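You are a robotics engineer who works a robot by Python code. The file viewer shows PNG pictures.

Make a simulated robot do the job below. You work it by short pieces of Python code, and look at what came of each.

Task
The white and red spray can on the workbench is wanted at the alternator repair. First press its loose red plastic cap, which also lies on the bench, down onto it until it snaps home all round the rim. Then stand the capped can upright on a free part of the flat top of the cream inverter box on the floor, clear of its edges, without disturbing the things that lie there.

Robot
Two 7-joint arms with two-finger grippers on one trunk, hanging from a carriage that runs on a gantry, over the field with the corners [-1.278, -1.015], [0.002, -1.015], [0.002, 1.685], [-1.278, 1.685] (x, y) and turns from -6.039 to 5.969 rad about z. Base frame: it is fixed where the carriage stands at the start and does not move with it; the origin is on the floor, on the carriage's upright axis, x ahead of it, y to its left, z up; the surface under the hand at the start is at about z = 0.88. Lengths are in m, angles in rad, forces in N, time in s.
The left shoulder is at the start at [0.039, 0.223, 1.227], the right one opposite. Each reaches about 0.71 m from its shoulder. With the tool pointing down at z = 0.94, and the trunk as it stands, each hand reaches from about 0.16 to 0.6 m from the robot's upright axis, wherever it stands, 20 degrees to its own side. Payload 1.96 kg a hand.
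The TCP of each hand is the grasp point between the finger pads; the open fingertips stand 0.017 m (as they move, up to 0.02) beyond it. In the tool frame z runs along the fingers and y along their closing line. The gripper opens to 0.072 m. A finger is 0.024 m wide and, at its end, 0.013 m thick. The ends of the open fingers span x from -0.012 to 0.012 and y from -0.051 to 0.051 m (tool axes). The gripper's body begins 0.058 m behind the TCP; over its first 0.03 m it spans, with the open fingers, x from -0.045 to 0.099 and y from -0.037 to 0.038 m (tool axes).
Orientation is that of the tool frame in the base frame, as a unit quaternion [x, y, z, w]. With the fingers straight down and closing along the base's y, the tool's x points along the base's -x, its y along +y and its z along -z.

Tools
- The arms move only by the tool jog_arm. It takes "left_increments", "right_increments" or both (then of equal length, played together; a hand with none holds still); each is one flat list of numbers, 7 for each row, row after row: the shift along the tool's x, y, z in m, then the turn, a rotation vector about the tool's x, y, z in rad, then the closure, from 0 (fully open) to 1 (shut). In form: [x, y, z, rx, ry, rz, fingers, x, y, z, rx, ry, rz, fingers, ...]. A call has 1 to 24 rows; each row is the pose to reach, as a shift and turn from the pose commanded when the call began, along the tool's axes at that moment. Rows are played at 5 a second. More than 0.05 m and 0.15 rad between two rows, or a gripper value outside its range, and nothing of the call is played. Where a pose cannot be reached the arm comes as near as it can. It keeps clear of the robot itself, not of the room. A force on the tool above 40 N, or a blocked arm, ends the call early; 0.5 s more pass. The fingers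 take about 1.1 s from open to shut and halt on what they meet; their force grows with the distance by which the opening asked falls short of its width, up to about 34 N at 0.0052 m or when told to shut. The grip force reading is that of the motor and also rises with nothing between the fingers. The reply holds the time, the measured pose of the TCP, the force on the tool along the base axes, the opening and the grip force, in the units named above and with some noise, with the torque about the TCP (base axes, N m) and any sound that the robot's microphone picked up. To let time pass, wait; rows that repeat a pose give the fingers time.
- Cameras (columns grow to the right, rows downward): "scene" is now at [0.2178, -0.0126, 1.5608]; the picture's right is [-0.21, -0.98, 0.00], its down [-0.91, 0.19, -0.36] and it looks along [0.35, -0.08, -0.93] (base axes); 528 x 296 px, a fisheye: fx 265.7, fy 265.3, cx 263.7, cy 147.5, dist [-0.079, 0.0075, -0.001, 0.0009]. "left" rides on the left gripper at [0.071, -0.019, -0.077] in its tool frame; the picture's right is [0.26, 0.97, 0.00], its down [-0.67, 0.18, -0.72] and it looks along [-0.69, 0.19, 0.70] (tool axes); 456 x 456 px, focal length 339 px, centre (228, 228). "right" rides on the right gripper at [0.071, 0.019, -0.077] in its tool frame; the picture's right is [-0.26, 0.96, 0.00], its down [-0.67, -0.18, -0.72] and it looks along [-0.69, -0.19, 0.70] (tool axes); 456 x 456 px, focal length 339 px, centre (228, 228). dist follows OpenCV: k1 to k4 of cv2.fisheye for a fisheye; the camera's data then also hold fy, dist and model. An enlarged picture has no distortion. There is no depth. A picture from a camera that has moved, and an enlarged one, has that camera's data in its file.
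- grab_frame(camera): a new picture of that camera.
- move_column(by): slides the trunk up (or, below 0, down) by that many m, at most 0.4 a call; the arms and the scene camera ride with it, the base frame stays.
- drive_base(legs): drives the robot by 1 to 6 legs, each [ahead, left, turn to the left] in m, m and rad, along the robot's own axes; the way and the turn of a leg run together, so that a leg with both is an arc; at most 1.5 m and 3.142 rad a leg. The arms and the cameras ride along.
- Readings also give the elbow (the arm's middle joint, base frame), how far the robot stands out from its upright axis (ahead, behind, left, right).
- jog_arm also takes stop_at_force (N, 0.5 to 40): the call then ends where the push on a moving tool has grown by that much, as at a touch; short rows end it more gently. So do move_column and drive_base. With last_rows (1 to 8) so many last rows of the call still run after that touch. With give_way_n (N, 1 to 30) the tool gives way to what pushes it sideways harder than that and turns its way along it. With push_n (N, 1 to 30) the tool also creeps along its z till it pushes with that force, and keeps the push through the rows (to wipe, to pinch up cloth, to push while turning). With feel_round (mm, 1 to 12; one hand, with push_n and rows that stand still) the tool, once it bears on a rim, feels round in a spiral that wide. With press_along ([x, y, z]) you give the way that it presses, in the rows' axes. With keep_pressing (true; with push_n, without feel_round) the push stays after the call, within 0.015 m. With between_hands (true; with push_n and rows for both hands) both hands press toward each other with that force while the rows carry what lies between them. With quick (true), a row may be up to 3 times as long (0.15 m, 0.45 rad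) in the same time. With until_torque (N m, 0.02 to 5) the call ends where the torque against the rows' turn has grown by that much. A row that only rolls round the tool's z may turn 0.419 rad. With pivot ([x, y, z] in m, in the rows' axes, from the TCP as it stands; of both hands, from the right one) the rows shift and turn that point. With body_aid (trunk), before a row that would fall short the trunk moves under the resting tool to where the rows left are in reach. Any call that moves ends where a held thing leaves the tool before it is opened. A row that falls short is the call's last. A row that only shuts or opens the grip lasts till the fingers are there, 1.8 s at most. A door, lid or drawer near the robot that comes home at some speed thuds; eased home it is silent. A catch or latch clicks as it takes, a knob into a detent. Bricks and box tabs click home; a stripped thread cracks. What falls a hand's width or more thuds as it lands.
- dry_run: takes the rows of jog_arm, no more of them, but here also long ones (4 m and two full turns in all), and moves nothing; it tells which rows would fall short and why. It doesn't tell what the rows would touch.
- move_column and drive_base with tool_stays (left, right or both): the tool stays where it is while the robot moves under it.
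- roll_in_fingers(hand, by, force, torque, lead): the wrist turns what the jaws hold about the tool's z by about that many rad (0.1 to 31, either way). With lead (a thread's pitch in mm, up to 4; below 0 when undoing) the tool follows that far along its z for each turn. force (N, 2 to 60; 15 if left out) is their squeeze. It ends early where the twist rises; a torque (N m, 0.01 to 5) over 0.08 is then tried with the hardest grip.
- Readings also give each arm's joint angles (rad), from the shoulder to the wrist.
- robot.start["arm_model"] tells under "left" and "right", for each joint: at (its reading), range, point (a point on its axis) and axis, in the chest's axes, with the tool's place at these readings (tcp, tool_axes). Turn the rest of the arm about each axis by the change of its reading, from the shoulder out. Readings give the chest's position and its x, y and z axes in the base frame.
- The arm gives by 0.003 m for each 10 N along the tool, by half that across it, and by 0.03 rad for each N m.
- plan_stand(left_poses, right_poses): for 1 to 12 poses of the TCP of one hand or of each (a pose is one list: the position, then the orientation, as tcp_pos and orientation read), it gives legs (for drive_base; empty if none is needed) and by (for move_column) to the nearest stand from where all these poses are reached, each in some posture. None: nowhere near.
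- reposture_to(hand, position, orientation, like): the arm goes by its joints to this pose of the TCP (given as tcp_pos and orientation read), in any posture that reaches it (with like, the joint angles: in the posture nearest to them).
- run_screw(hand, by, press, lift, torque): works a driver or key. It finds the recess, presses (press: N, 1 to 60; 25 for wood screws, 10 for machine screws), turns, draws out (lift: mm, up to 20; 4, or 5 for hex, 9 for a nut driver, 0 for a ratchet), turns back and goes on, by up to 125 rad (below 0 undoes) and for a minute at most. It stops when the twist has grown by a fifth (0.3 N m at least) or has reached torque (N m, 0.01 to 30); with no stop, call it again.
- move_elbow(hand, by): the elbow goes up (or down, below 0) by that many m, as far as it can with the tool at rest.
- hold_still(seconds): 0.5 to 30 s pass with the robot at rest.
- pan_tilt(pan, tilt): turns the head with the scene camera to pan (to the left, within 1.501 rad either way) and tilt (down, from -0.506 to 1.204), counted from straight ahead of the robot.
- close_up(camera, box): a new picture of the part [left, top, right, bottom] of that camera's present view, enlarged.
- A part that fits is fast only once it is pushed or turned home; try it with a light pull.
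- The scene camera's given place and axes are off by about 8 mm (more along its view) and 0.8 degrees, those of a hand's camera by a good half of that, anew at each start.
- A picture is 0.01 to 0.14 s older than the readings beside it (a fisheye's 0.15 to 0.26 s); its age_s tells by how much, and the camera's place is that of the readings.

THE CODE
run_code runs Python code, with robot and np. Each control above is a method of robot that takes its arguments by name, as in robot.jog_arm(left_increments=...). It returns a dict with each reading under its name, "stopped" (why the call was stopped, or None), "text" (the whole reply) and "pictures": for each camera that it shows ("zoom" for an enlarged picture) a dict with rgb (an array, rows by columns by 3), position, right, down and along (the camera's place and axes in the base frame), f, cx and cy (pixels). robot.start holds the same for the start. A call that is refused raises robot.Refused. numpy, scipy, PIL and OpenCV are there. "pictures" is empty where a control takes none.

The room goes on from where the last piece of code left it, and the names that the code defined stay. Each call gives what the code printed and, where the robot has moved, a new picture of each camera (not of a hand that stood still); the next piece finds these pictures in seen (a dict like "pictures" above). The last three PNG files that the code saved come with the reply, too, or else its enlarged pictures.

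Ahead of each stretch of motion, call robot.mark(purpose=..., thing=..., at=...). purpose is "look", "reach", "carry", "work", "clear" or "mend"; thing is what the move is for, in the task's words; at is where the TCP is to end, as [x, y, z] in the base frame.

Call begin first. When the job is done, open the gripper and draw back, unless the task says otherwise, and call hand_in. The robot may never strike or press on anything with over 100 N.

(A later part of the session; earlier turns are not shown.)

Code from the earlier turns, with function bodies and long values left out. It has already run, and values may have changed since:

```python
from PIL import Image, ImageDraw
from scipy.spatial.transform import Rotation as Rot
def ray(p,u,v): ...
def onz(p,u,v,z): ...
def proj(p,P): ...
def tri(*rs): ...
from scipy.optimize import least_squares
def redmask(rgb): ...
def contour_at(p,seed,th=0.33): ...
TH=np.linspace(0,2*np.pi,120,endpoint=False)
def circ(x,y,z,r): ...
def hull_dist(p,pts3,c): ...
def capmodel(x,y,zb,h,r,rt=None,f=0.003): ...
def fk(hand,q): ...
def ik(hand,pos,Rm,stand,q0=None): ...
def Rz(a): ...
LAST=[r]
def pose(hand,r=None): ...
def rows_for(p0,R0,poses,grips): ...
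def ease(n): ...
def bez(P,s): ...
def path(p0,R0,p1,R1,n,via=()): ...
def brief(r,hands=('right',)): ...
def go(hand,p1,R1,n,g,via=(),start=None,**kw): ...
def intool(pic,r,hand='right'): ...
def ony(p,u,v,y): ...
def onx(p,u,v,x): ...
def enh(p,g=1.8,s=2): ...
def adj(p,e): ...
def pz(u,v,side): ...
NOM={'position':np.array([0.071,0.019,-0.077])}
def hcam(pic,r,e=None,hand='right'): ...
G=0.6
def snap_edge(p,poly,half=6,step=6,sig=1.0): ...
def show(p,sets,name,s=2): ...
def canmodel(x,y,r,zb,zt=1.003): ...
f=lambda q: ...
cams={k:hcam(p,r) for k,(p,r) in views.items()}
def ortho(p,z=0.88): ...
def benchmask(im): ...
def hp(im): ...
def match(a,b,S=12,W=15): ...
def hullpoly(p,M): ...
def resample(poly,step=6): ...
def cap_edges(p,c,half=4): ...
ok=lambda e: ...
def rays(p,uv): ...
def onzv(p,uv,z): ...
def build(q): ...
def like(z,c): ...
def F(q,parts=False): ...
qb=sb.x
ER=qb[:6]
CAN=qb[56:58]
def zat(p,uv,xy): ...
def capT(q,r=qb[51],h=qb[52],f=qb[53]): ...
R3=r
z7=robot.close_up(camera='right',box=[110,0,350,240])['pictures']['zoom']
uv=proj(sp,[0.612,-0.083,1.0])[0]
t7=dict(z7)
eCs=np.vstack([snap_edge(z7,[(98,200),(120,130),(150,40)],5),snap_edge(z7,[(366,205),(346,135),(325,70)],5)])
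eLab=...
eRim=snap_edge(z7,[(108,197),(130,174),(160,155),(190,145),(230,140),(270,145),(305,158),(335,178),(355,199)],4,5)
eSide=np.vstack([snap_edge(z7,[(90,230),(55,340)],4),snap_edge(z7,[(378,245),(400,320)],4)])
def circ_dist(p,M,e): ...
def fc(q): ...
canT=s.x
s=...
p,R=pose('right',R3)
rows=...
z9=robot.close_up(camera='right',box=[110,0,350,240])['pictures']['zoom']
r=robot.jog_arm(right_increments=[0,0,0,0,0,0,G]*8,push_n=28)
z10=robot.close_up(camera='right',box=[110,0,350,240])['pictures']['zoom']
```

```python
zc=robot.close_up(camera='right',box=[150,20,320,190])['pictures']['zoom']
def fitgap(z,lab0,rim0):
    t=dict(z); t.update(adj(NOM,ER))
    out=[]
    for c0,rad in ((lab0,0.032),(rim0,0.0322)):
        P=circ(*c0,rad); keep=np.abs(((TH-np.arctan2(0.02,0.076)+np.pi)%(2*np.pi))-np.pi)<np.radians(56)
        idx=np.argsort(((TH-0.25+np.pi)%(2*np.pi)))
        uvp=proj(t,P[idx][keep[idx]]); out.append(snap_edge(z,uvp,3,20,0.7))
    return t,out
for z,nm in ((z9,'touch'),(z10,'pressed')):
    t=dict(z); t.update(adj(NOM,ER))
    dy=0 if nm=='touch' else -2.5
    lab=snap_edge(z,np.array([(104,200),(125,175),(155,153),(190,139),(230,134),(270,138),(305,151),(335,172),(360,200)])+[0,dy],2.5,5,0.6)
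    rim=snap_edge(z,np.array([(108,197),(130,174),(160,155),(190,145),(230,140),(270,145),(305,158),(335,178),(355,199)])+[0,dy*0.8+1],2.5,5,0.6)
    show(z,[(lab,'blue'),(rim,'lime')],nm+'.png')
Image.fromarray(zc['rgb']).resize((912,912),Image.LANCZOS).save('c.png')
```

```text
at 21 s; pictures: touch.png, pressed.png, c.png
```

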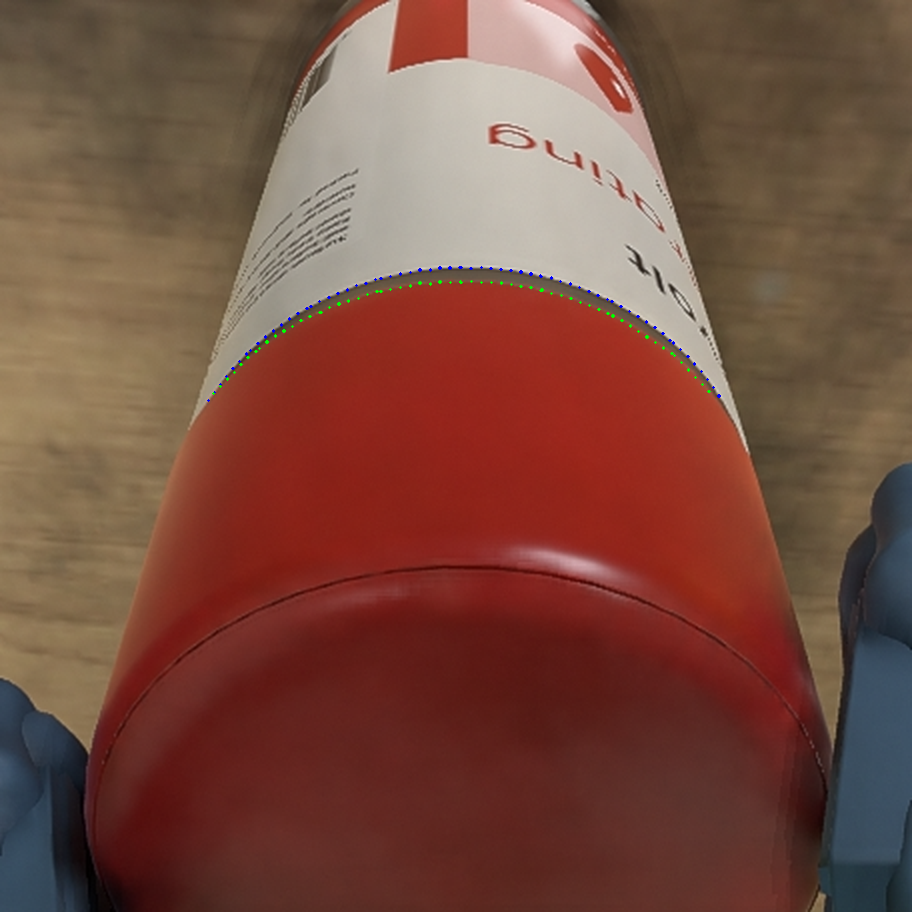

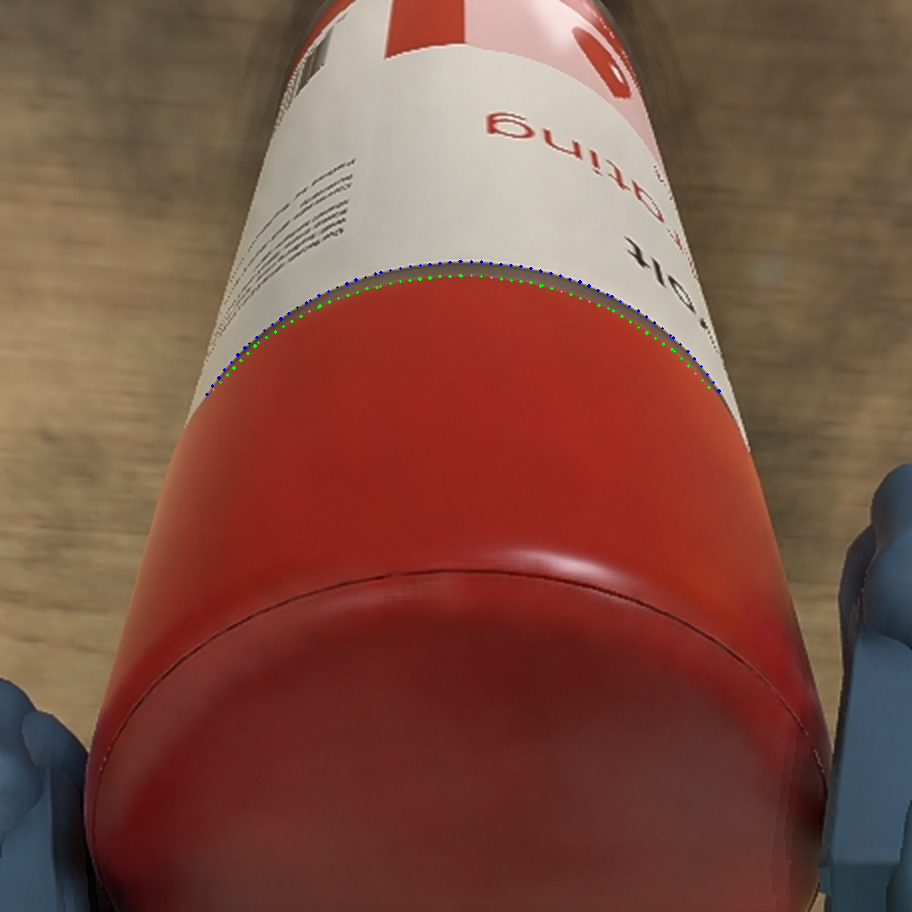

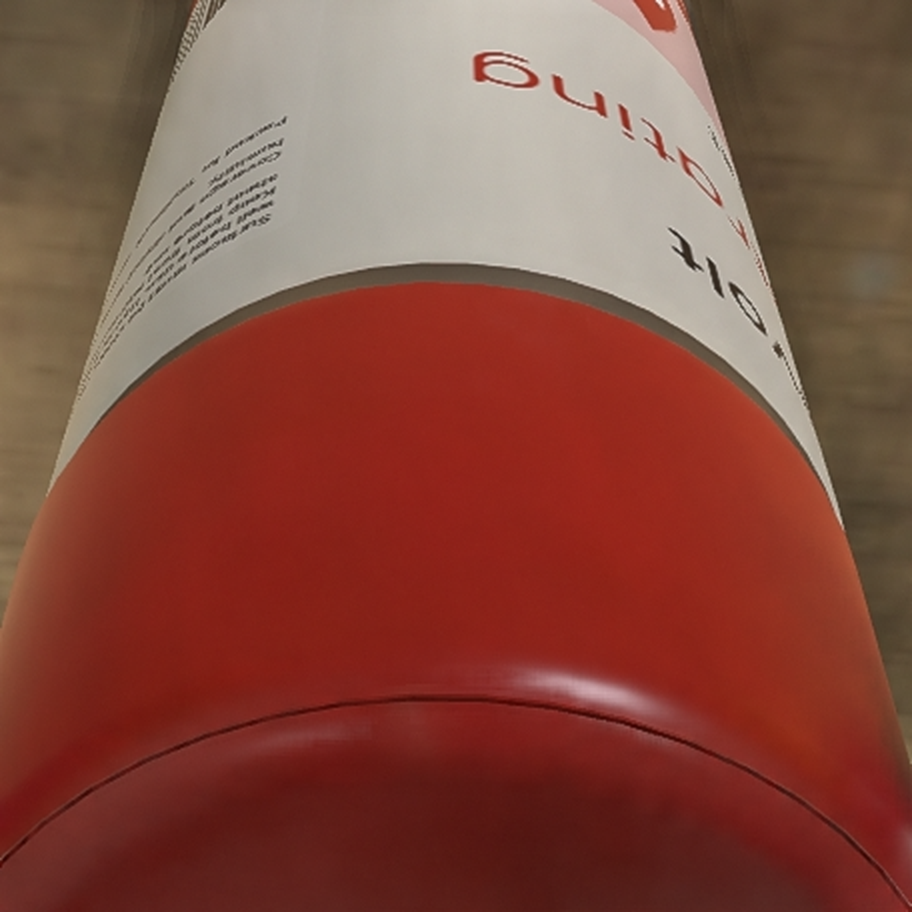

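```python
rows=[]
for x,z in ((0.0008,0.0008),(0.0016,0.0016),(0.002,0.0022),(0.002,0.0022),(0.002,0.0022)): rows+=[x,0,z,0,0,0,G]
r=robot.jog_arm(right_increments=rows); print(r['text']); LAST[0]=r; R6=r
z12=robot.close_up(camera='right',box=[110,0,350,240])['pictures']['zoom']
```

```text
t: 22.0
left_tcp_pos: [0.3121, 0.1972, 1.2184]
left_orientation: [-0.168, 0.986, 0.0, 0.0]
left_ft_force: [-0.2, 0.2, -0.1]
left_mean force: [0.16, 0.03, -0.1]
left_wrist_torque: [0.04, 0.01, 0.03]
left_grip_width: 0.0717
left_finger_force: 0.1
left_joint angles: [2.862, 0.014, 0.592, 1.733, 0.415, -1.15, 0.188]
left_elbow: [0.0551, 0.2442, 1.4718]
right_tcp_pos: [0.6161, -0.0839, 1.0472]
right_orientation: [-0.169, 0.986, 0.001, 0.007]
right_ft_force: [-4.6, -0.1, 31.2]
right_mean force: [-4.49, -0.29, 31.11]
right_wrist_torque: [0.05, -0.12, 0.06]
right_grip_width: 0.0718
right_finger_force: 28.5
right_joint angles: [1.941, 0.105, -0.154, 0.749, -0.278, -1.166, 0.101]
right_elbow: [0.3583, -0.1434, 1.2956]
right joints allow a turn about the tool's z of: [3.84, -3.491]
trunk travel left (down, up): [-0.55, 0.29]
robot x, y, heading: [-0.0019, 0.0005, 0.344]
stands out: [0.6, 0.094, 0.283, 0.335]
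chest position: [0.0006, 0.0005, 1.2265]
chest axes: [[0.943, 0.3328, 0.0014], [-0.3328, 0.943, -0.0008], [-0.0016, 0.0003, 1.0]]
head pan, tilt: [-0.497, 1.0]
at 22 s; pictures: scene, 052_zoom.png
```

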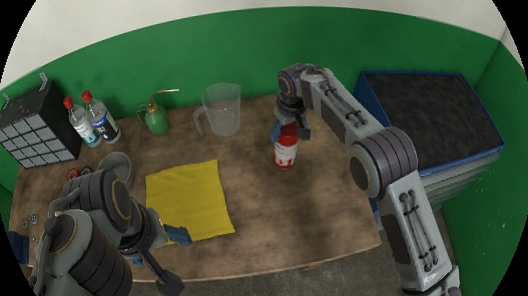

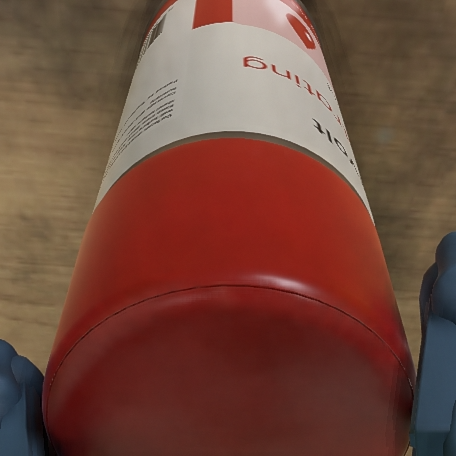

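```python
robot.mark(purpose="carry",thing="capped spray can",at=[0.617,-0.083,1.06])
rows=[]
for x,z in ((-0.0005,-0.003),(-0.0012,-0.007),(-0.002,-0.011),(-0.002,-0.015),(-0.002,-0.019),(-0.002,-0.022),(-0.002,-0.022),(-0.002,-0.022),(-0.002,-0.022)): rows+=[x,0,z,0,0,0,G]
r=robot.jog_arm(right_increments=rows); print(r['text']); LAST[0]=r; R7=r
z13=robot.close_up(camera='right',box=[110,0,350,240])['pictures']['zoom']
z14=robot.close_up(camera='scene',box=[int(uv[0]-30),int(uv[1]-30),int(uv[0]+30),int(uv[1]+30)])['pictures']['zoom']
```

```text
t: 23.9
left_tcp_pos: [0.309, 0.1985, 1.2195]
left_orientation: [-0.168, 0.986, -0.001, -0.001]
left_ft_force: [0.4, 0.0, 0.2]
left_mean force: [0.2, -0.28, 0.32]
left_wrist_torque: [-0.02, 0.02, -0.02]
left_grip_width: 0.0717
left_finger_force: 0.0
left_joint angles: [2.862, 0.014, 0.592, 1.731, 0.415, -1.152, 0.187]
left_elbow: [0.0551, 0.2442, 1.4718]
right_tcp_pos: [0.6164, -0.0851, 1.0558]
right_orientation: [-0.169, 0.986, -0.001, 0.0]
right_ft_force: [-0.5, -0.1, -4.1]
right_mean force: [0.04, -0.26, -2.68]
right_wrist_torque: [0.0, 0.01, 0.04]
right_grip_width: 0.0718
right_finger_force: 27.9
right_joint angles: [1.941, 0.112, -0.141, 0.71, -0.269, -1.218, 0.098]
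right_elbow: [0.359, -0.1416, 1.294]
right joints allow a turn about the tool's z of: [3.84, -3.491]
trunk travel left (down, up): [-0.55, 0.29]
robot x, y, heading: [-0.002, 0.0005, 0.344]
stands out: [0.599, 0.094, 0.284, 0.335]
chest position: [-0.0017, -0.0005, 1.2269]
chest axes: [[0.943, 0.3328, -0.0002], [-0.3328, 0.943, 0.0001], [0.0002, 0.0, 1.0]]
head pan, tilt: [-0.497, 1.0]
at 24 s; pictures: scene, right, 055_zoom.png, 056_zoom.png
```

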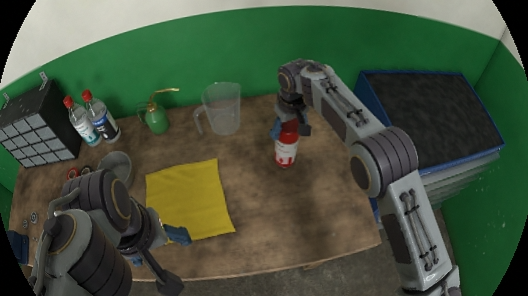

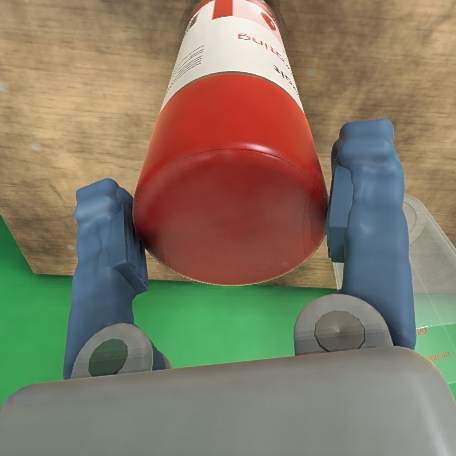

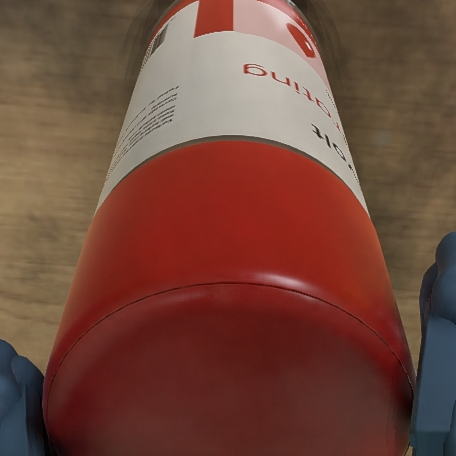

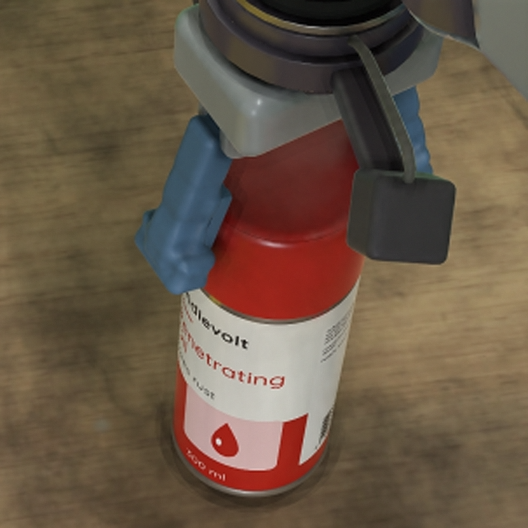

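```python
robot.mark(purpose="carry",thing="capped spray can",at=[-0.34,0.75,1.14])
p,R=pose('right')
r=go('right',[0.447,-0.065,1.14],R,12,G,via=[[0.60,-0.083,1.13]]); brief(r)
if not r['stopped'] and r['right_grip_width']>0.065:
    robot.pan_tilt(pan=0.0,tilt=0.85)
    r=robot.drive_base(legs=[[-0.034,0.694,1.23]]); print(r['text']); LAST[0]=r
```

```text
t 26.8 stopped None
right [0.4472, -0.0642, 1.14] [-0.167, 0.986, 0.002, -0.001] F [0.5, 0.3, -2.4] T [-0.02, -0.01, 0.03] w 0.0671 ff 33.6
t: 66.1
left_tcp_pos: [-0.6304, 0.7003, 1.218]
left_orientation: [0.709, -0.706, 0.0, 0.0]
left_ft_force: [0.5, 0.4, 0.0]
left_wrist_torque: [0.01, 0.0, -0.02]
left_grip_width: 0.0717
left_finger_force: 0.1
left_joint angles: [2.862, 0.014, 0.592, 1.731, 0.415, -1.15, 0.188]
left_elbow: [-0.7535, 0.4774, 1.4694]
right_tcp_pos: [-0.3355, 0.743, 1.1389]
right_orientation: [0.708, -0.706, 0.0, 0.002]
right_ft_force: [-0.5, -0.4, -3.0]
right_wrist_torque: [-0.03, -0.03, 0.02]
right_grip_width: 0.067
right_finger_force: 32.5
right_joint angles: [2.724, -0.155, -0.155, 1.81, -0.34, -0.908, 0.194]
right_elbow: [-0.356, 0.5108, 1.452]
trunk travel left (down, up): [-0.55, 0.29]
robot x, y, heading: [-0.5423, 0.3442, 1.578]
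stands out: [0.446, 0.094, 0.285, 0.28]
chest position: [-0.5438, 0.3412, 1.2279]
chest axes: [[-0.0048, 1.0, -0.0003], [-1.0, -0.0048, 0.0005], [0.0005, 0.0003, 1.0]]
head pan, tilt: [0.0, 0.85]
cut short: leg 1
at 66 s; pictures: scene, right, left
```

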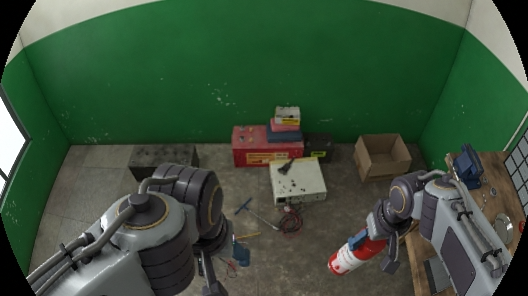

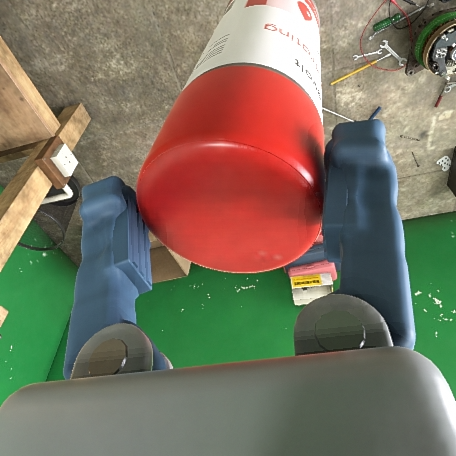

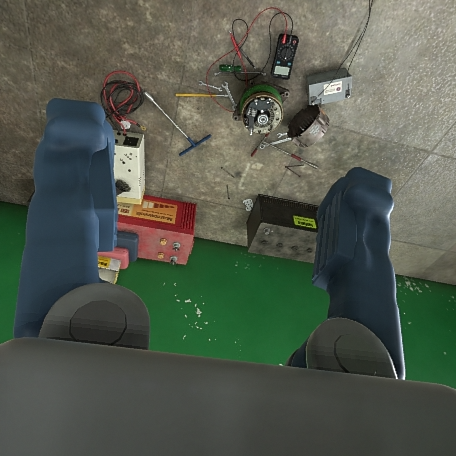

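```python
R8=LAST[0]; V8=seen['right']; S8=seen['scene']; L8=seen['left']
z15=robot.close_up(camera='right',box=[70,0,410,340])['pictures']['zoom']
Image.fromarray(z15['rgb']).resize((1140,1140),Image.LANCZOS).save('a.png')
z16=robot.close_up(camera='scene',box=[320,205,405,290])['pictures']['zoom']
Image.fromarray(z16['rgb']).resize((1056,1056),Image.LANCZOS).save('b.png')
z17=robot.close_up(camera='scene',box=[258,145,338,225])['pictures']['zoom']
Image.fromarray(z17['rgb']).resize((1056,1056),Image.LANCZOS).save('c.png')
```

```text
at 66 s; pictures: a.png, b.png, c.png
```

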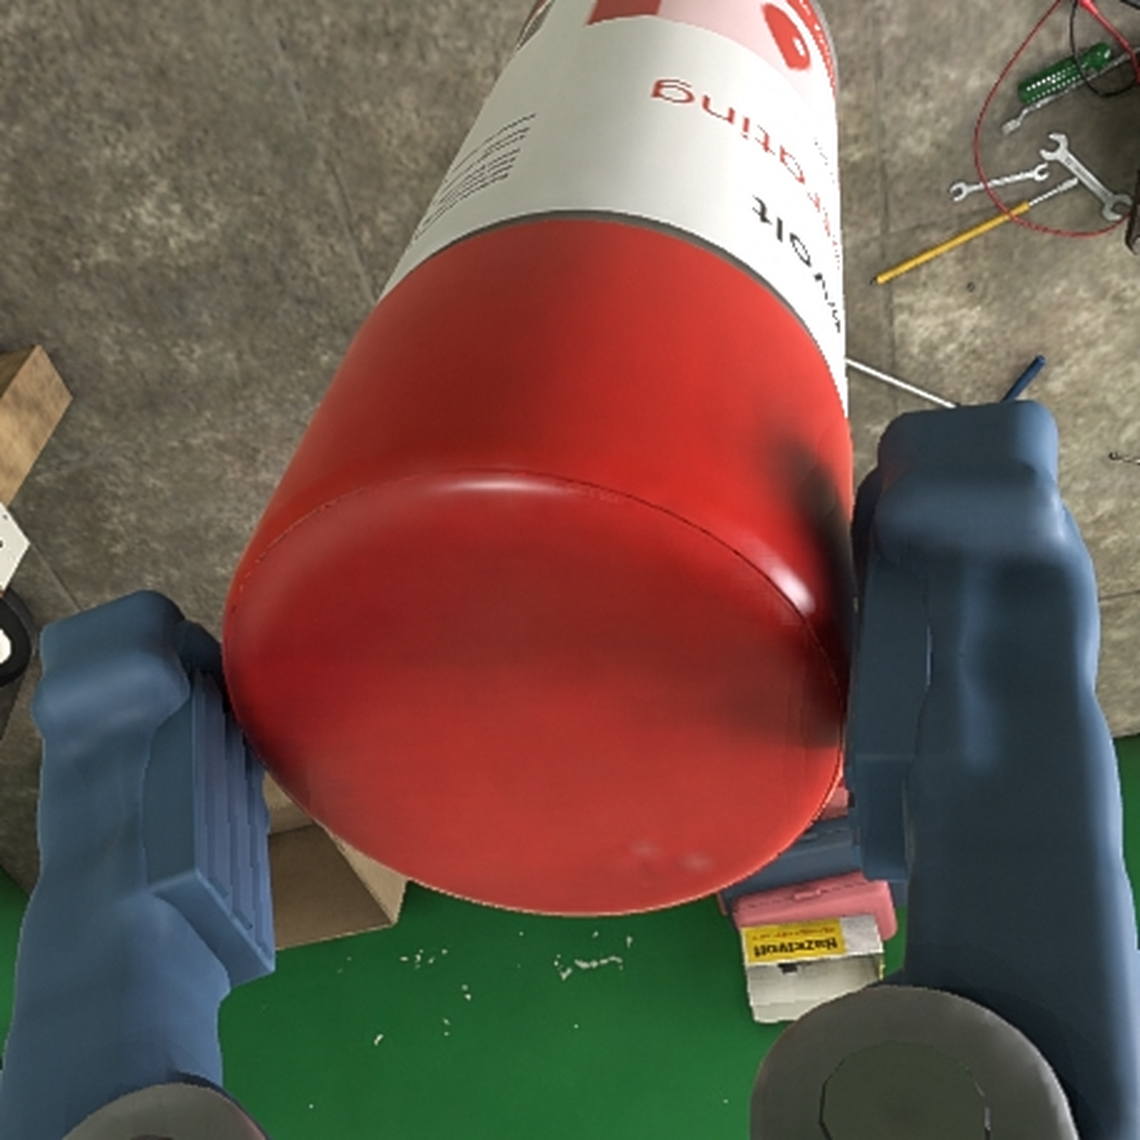

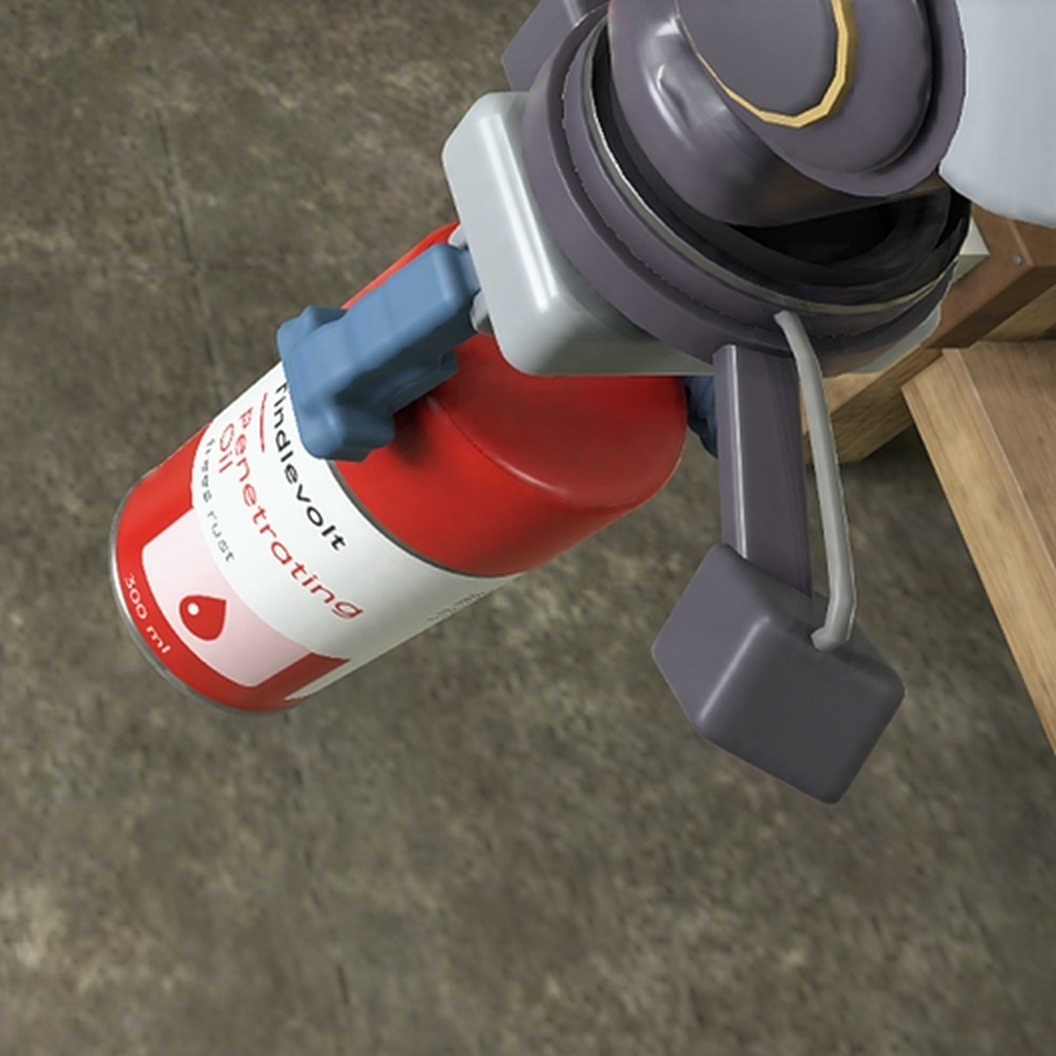

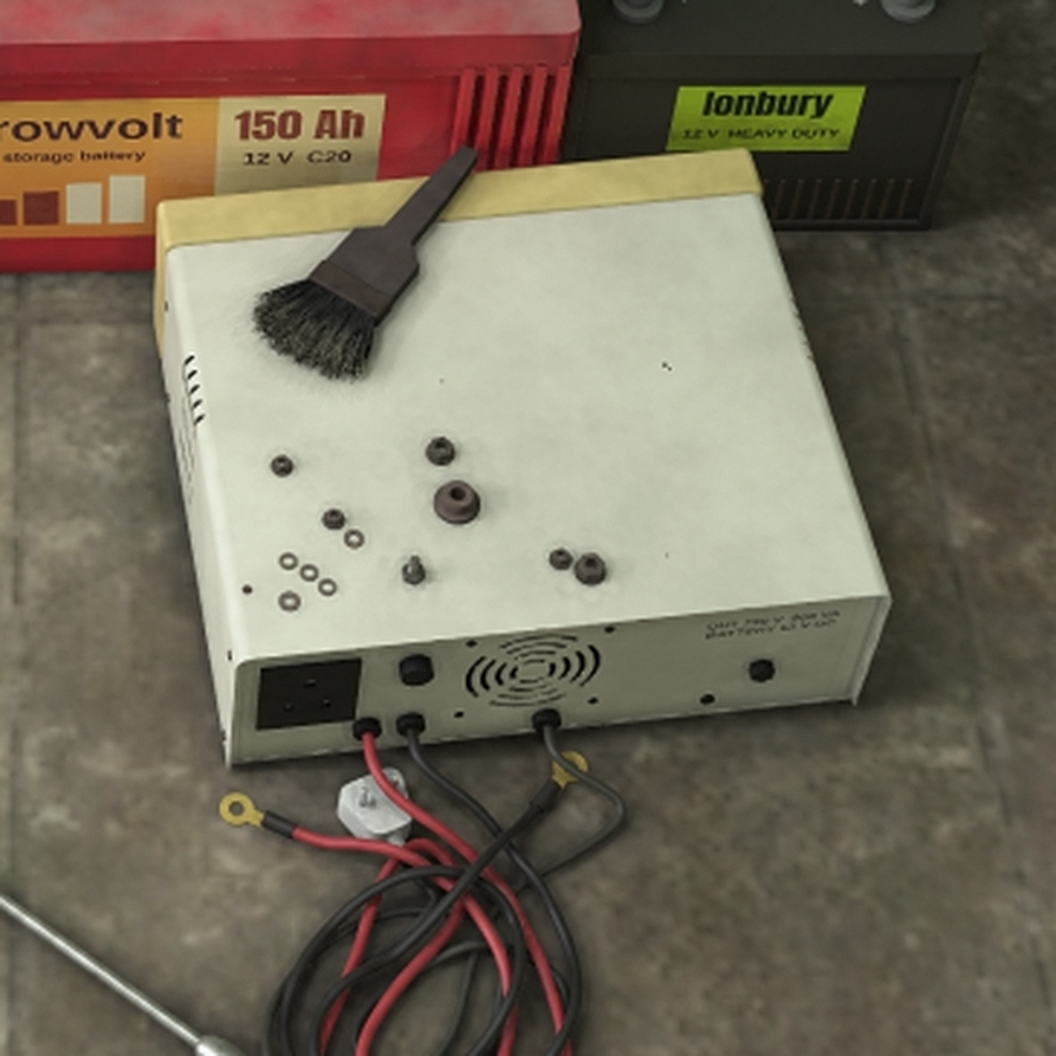

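```python
def fullcan(q):
    h=qb[52]; M=capmodel(0,0,0,h,qb[51],qb[51],qb[53]); M[:,2]=h-M[:,2]
    body=np.vstack([circ(0,0,h+0.003,0.032),circ(0,0,h+0.125,0.032)])
    Rm=Rot.from_rotvec([q[3],q[4],0]).as_matrix()
    return np.vstack([M,body])@Rm.T+q[:3], circ(0,0,h+0.003,0.032)@Rm.T+q[:3]
SIL=np.array([(520,45),(450,170),(380,300),(300,445),(250,545),(228,595),(222,640)])/2.5
SIL2=np.array([(310,820),(370,865),(440,895),(520,911),(600,914),(680,900),(750,870),(805,825)])/2.5
SIL3=np.array([(851,470),(847,380),(842,240),(836,110)])/2.5
LAB=np.array([(400,268),(450,235),(510,216),(570,209),(640,215),(710,240),(775,285),(825,340)])/2.5
def fitcan(z,q0,verbose=True,edges=None):
    t=dict(z); t.update(adj(NOM,ER))
    es=np.vstack([snap_edge(z,S_,3,5,0.7) for S_ in (SIL,SIL2,SIL3)]); el=snap_edge(z,LAB,2,5,0.6)
    def f(q):
        M,L=fullcan(q); return np.r_[hull_dist(t,M,es),hull_dist(t,L,el)]
    s=least_squares(f,q0,x_scale=0.001,loss='soft_l1')
    if verbose: print(s.x,np.std(s.fun))
    show(z,[(np.vstack([es,el]),'lime'),(proj(t,fullcan(s.x)[0]),'blue')],'a.png')
    return s.x
CT=fitcan(z15,[-0.003,0,0.003,-0.25,0])
Rm=Rot.from_rotvec([CT[3],CT[4],0]); print('tilt deg',np.degrees(CT[3:]))
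for sy in (-1,1): print('edge',sy,CT[:3]+Rm.apply([0,sy*0.0322,0.005]))
print('bottom',CT[:3]+Rm.apply([0,0,0.175]))
# box
corn=[(238,660),(890,595),(760,193),(166,250)]
for zt in (0.09,0.10,0.11,0.12):
    print(zt,[onz(z17,u/2,v/2,zt)[:2] for u,v in corn])
print('floor',onz(z17,228/2,768/2,0.005),onz(z17,858/2,705/2,0.005))
print(robot.grab_frame(camera='right')['text'])
```

```text
[-0.003  -0.0018  0.0032 -0.1583  0.0005] 0.7937832556207881
tilt deg [-9.0723  0.0284]
edge -1 [-0.003  -0.0328  0.0132]
edge 1 [-0.003   0.0308  0.0031]
bottom [-0.003   0.0258  0.176 ]
0.09 [array([-0.4615,  1.4665]), array([-0.1151,  1.5073]), array([-0.1475,  1.7786]), array([-0.4952,  1.7352])]
0.1 [array([-0.4621,  1.4606]), array([-0.118 ,  1.5011]), array([-0.1502,  1.7706]), array([-0.4955,  1.7275])]
0.11 [array([-0.4626,  1.4548]), array([-0.1209,  1.495 ]), array([-0.1528,  1.7627]), array([-0.4959,  1.7198])]
0.12 [array([-0.4632,  1.4489]), array([-0.1237,  1.4888]), array([-0.1554,  1.7547]), array([-0.4962,  1.7122])]
floor [-0.4641  1.4502  0.005 ] [-0.1194  1.49    0.005 ]
taken
at 66 s; pictures: a.png
```

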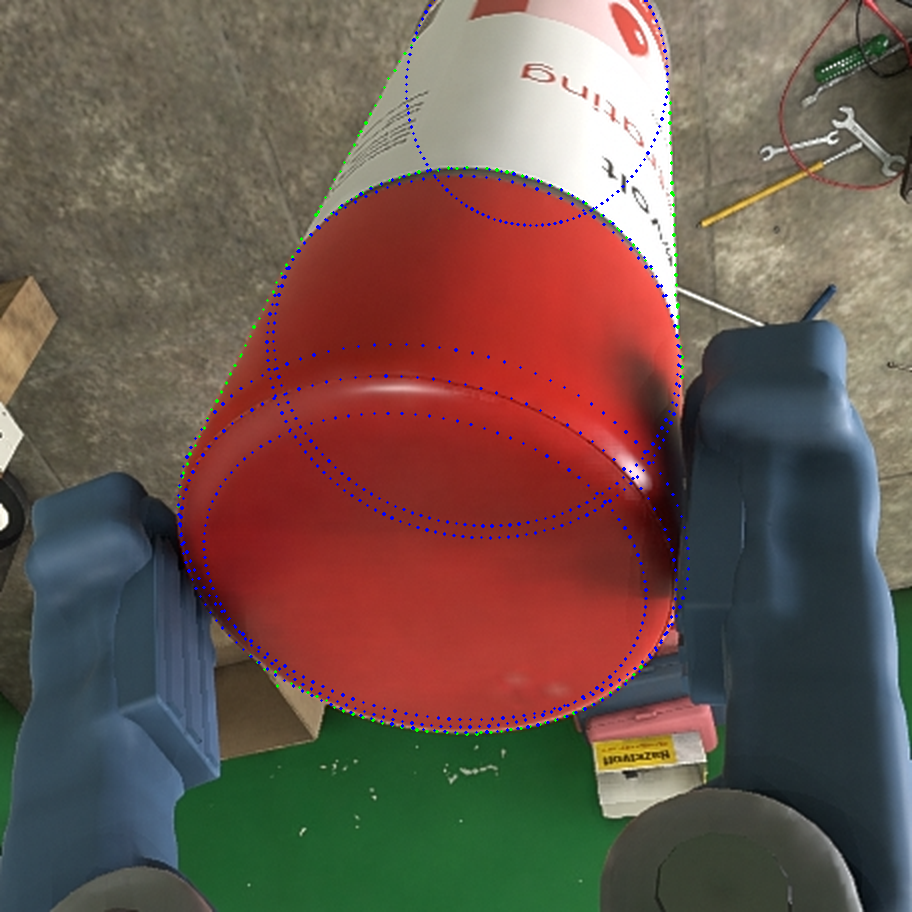

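```python
ZT=0.115
items={'nutA':(560,558),'nutB':(590,568),'nutC':(440,450),'bush':(457,500),'brush':(418,272),'spot':(615,365),'speck':(666,366)}
for k,(u,v) in items.items(): print(k,onz(z17,u/2,v/2,ZT))
SP=onz(z17,615/2,365/2,ZT)
p,R=pose('right'); h=R8['robot x, y, heading'][2]
d=Rz(h).T@np.r_[(SP-p)[:2],0]; print(d)
robot.mark(purpose="carry",thing="capped spray can",at=[float(SP[0]),float(SP[1]),0.293])
r=robot.drive_base(legs=[[float(d[0]),float(d[1]),0.0]],stop_at_force=15); print(r['text']); LAST[0]=r; R9=r
z18=robot.close_up(camera='right',box=[70,0,410,340])['pictures']['zoom']
```

```text
nutA [-0.292   1.5136  0.115 ]
nutB [-0.2769  1.5076  0.115 ]
nutC [-0.3503  1.5812  0.115 ]
bush [-0.3435  1.5494  0.115 ]
brush [-0.3543  1.7011  0.115 ]
spot [-0.2501  1.6376  0.115 ]
speck [-0.2221  1.637   0.115 ]
[ 0.8939 -0.0918  0.    ]
t: 94.4
left_tcp_pos: [-0.5317, 1.6014, 1.219]
left_orientation: [-0.704, 0.71, 0.0, -0.001]
left_ft_force: [-0.4, 0.4, 0.5]
left_wrist_torque: [0.0, -0.02, 0.02]
left_grip_width: 0.0717
left_finger_force: 0.2
left_joint angles: [2.862, 0.014, 0.592, 1.731, 0.415, -1.15, 0.188]
left_elbow: [-0.6614, 1.3769, 1.472]
right_tcp_pos: [-0.2377, 1.6419, 1.1388]
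right_orientation: [-0.705, 0.71, 0.001, -0.002]
right_ft_force: [0.2, 0.2, -2.9]
right_wrist_torque: [-0.02, -0.03, 0.0]
right_grip_width: 0.067
right_finger_force: 32.2
right_joint angles: [2.724, -0.155, -0.155, 1.81, -0.34, -0.908, 0.194]
right_elbow: [-0.2628, 1.4106, 1.4532]
trunk travel left (down, up): [-0.55, 0.29]
robot x, y, heading: [-0.4532, 1.241, 1.56]
stands out: [0.446, 0.094, 0.284, 0.281]
chest position: [-0.4509, 1.2413, 1.227]
chest axes: [[0.008, 1.0, -0.0003], [-1.0, 0.008, 0.0], [0.0, 0.0003, 1.0]]
head pan, tilt: [0.0, 0.85]
at 94 s; pictures: scene, right, left, 067_zoom.png
```

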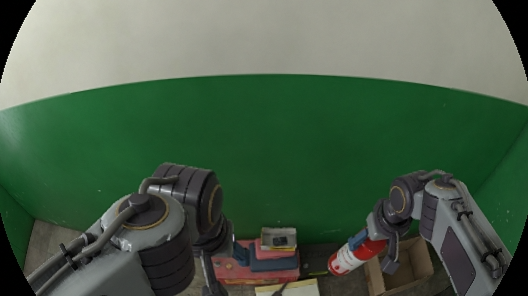

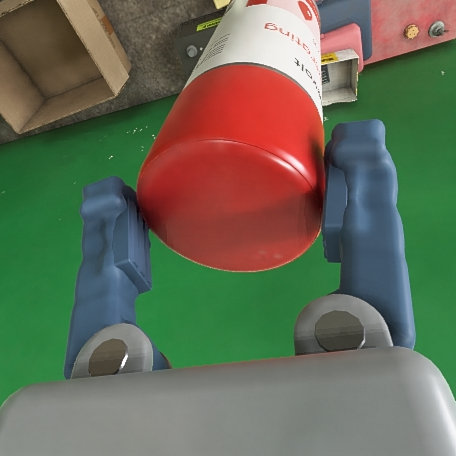

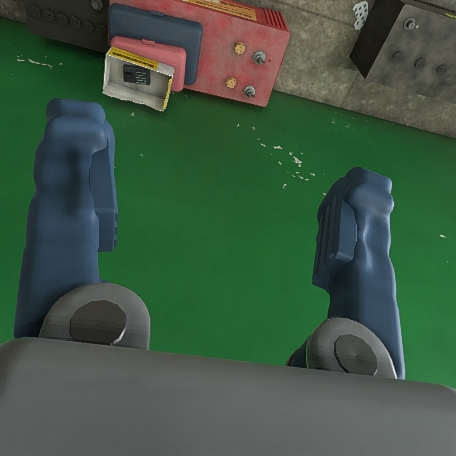

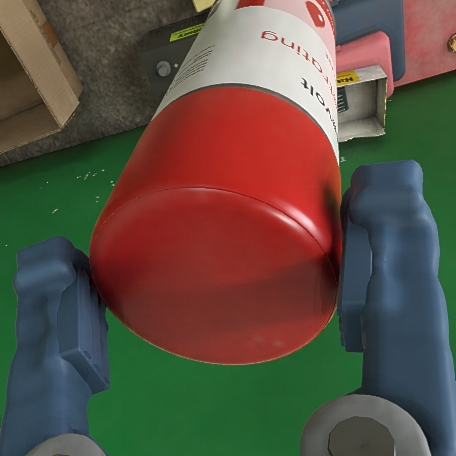

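```python
print(fitcan(z18,CT))
robot.pan_tilt(pan=-0.3,tilt=1.2)
S9=robot.grab_frame(camera='scene')['pictures']['scene']
uvb=proj(S9,[-0.31,1.6,0.115])[0]; print(uvb)
z19=robot.close_up(camera='scene',box=[int(uvb[0]-50),int(uvb[1]-50),int(uvb[0]+50),int(uvb[1]+50)])['pictures']['zoom']
Image.fromarray(z19['rgb']).resize((1056,1056),Image.LANCZOS).save('b.png')
r=robot.move_column(by=-0.4,stop_at_force=15); brief(r); print(r['text'].split('\n')[-1]); R10=r
```

```text
[-0.0029 -0.0019  0.0036 -0.1619 -0.0006] 0.5650990496424074
[-0.0029 -0.0019  0.0036 -0.1619 -0.0006]
[277.1574 214.2018]
t 121.4 stopped None
right [-0.2385, 1.6431, 0.7386] [-0.705, 0.71, 0.001, -0.002] F [-0.1, -0.4, -3.1] T [-0.02, -0.03, 0.01] w 0.0665 ff 31.3
head pan, tilt: [-0.3, 1.201]
at 121 s; pictures: scene, right, left, a.png, b.png
```

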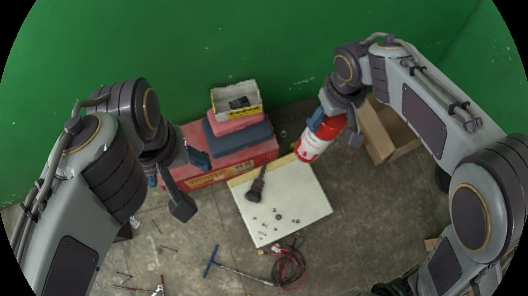

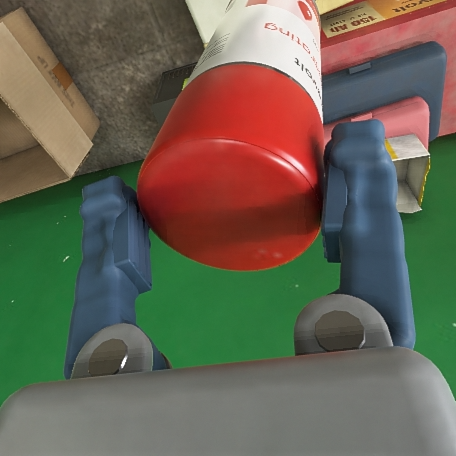

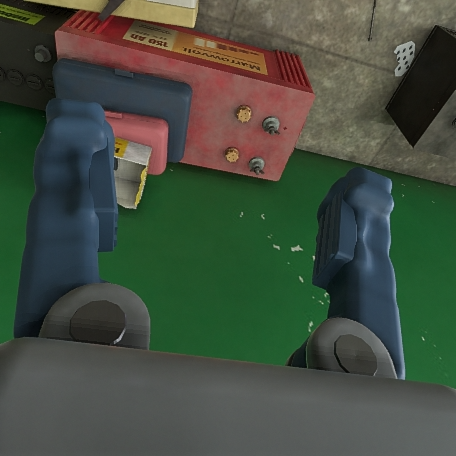

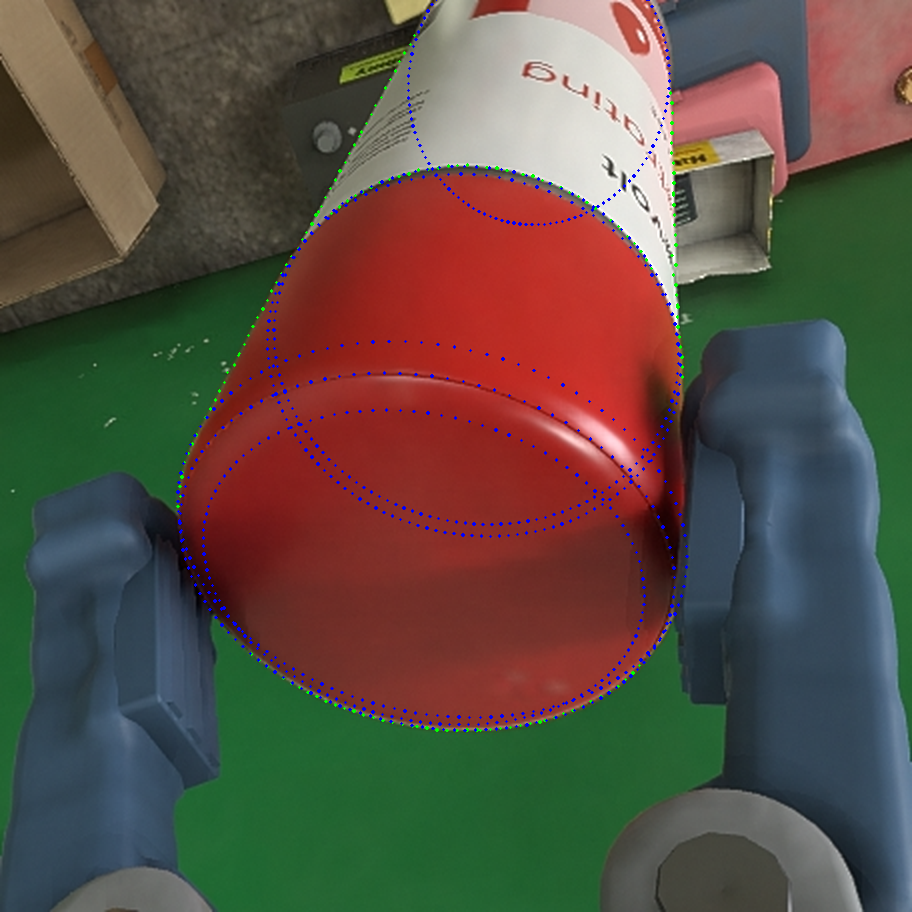

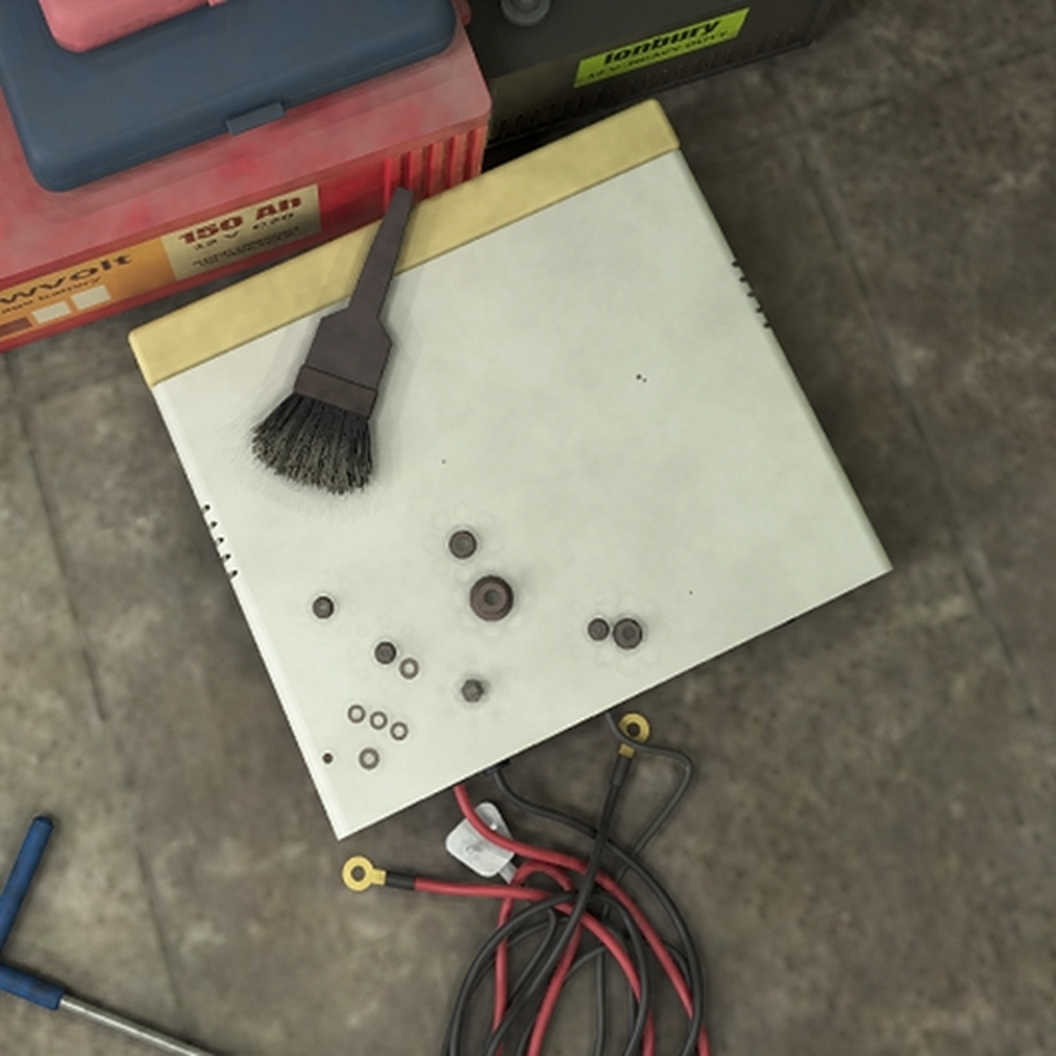

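```python
def camR(p): return np.stack([p['right'],p['down'],p['along']],1)
es=[np.r_[camR(cams[k]).T@qb[o:o+3],camR(cams[k]).T@qb[o+3:o+6]] for k,o in (('z0',36),('z1',42))]
print(es); ES=np.mean(es,0)
def scam(p): return adj(p,np.r_[camR(p)@ES[:3],camR(p)@ES[3:]])
S10=seen['scene']
z20=robot.close_up(camera='scene',box=[220,145,340,255])['pictures']['zoom']
z21=robot.close_up(camera='right',box=[70,0,410,340])['pictures']['zoom']
CT2=fitcan(z21,CT)
Image.fromarray(z20['rgb']).resize((1056,1056),Image.LANCZOS).save('b.png')
pa={'FL':((238,660),(341,836)),'FR':((890,595),(891,568)),'BR':((760,193),(679,147)),'BL':((166,250),(152,387)),'speck':((666,366),(640,377)),'nutB':((590,568),(627,633)),'nutC':((440,450),(462,544))}
PT={}
for k,(a,b) in pa.items():
    PT[k],e=tri(ray(scam(z17),a[0]/2,a[1]/2),ray(scam(z19),b[0]/2,b[1]/2)); print(k,PT[k],np.round(e,4),proj(scam(z20),PT[k])*2)
print(R10['text'])
```

```text
[array([-0.0118, -0.0039, -0.0152,  0.0018,  0.0101,  0.0051]), array([-0.0116, -0.0026, -0.0143,  0.0023,  0.009 ,  0.0037])]
[-0.0028 -0.0019  0.004  -0.1619 -0.0024] 0.6343767297959269
FL [-0.4606  1.4516  0.1225] [0.0011 0.0011] [[331.8501 917.1254]]
FR [-0.1186  1.4892  0.1227] [0.0022 0.0022] [[976.0947 603.3697]]
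BR [-0.1481  1.7566  0.1248] [0.0017 0.0017] [[720.1254 128.0732]]
BL [-0.4915  1.7174  0.1231] [0.0012 0.0012] [[113.8298 396.8925]]
speck [-0.218   1.6344  0.1252] [0.002 0.002] [[679.8469 385.094 ]]
nutB [-0.2749  1.5025  0.1286] [0.0019 0.0019] [[669.0624 678.3615]]
nutC [-0.3476  1.577   0.1284] [0.0018 0.0018] [[474.7917 575.4517]]
t: 121.4
left_tcp_pos: [-0.5313, 1.602, 0.8186]
left_orientation: [-0.704, 0.71, 0.0, -0.001]
left_ft_force: [-0.3, 0.2, 0.8]
left_wrist_torque: [-0.01, -0.01, -0.02]
left_grip_width: 0.0717
left_finger_force: 0.1
left_joint angles: [2.859, 0.012, 0.588, 1.735, 0.408, -1.145, 0.192]
left_elbow: [-0.6595, 1.3797, 1.0757]
right_tcp_pos: [-0.2385, 1.6431, 0.7386]
right_orientation: [-0.705, 0.71, 0.001, -0.002]
right_ft_force: [-0.1, -0.4, -3.1]
right_wrist_torque: [-0.02, -0.03, 0.01]
right_grip_width: 0.0665
right_finger_force: 31.3
right_joint angles: [2.719, -0.157, -0.155, 1.812, -0.339, -0.901, 0.192]
right_elbow: [-0.2644, 1.4138, 1.0544]
trunk travel left (down, up): [-0.15, 0.69]
robot x, y, heading: [-0.4532, 1.2411, 1.56]
stands out: [0.447, 0.094, 0.284, 0.281]
chest position: [-0.4505, 1.2424, 0.8292]
chest axes: [[0.0079, 1.0, -0.0001], [-1.0, 0.0079, 0.0001], [0.0001, 0.0001, 1.0]]
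head pan, tilt: [-0.3, 1.201]
at 121 s; pictures: a.png, b.png
```

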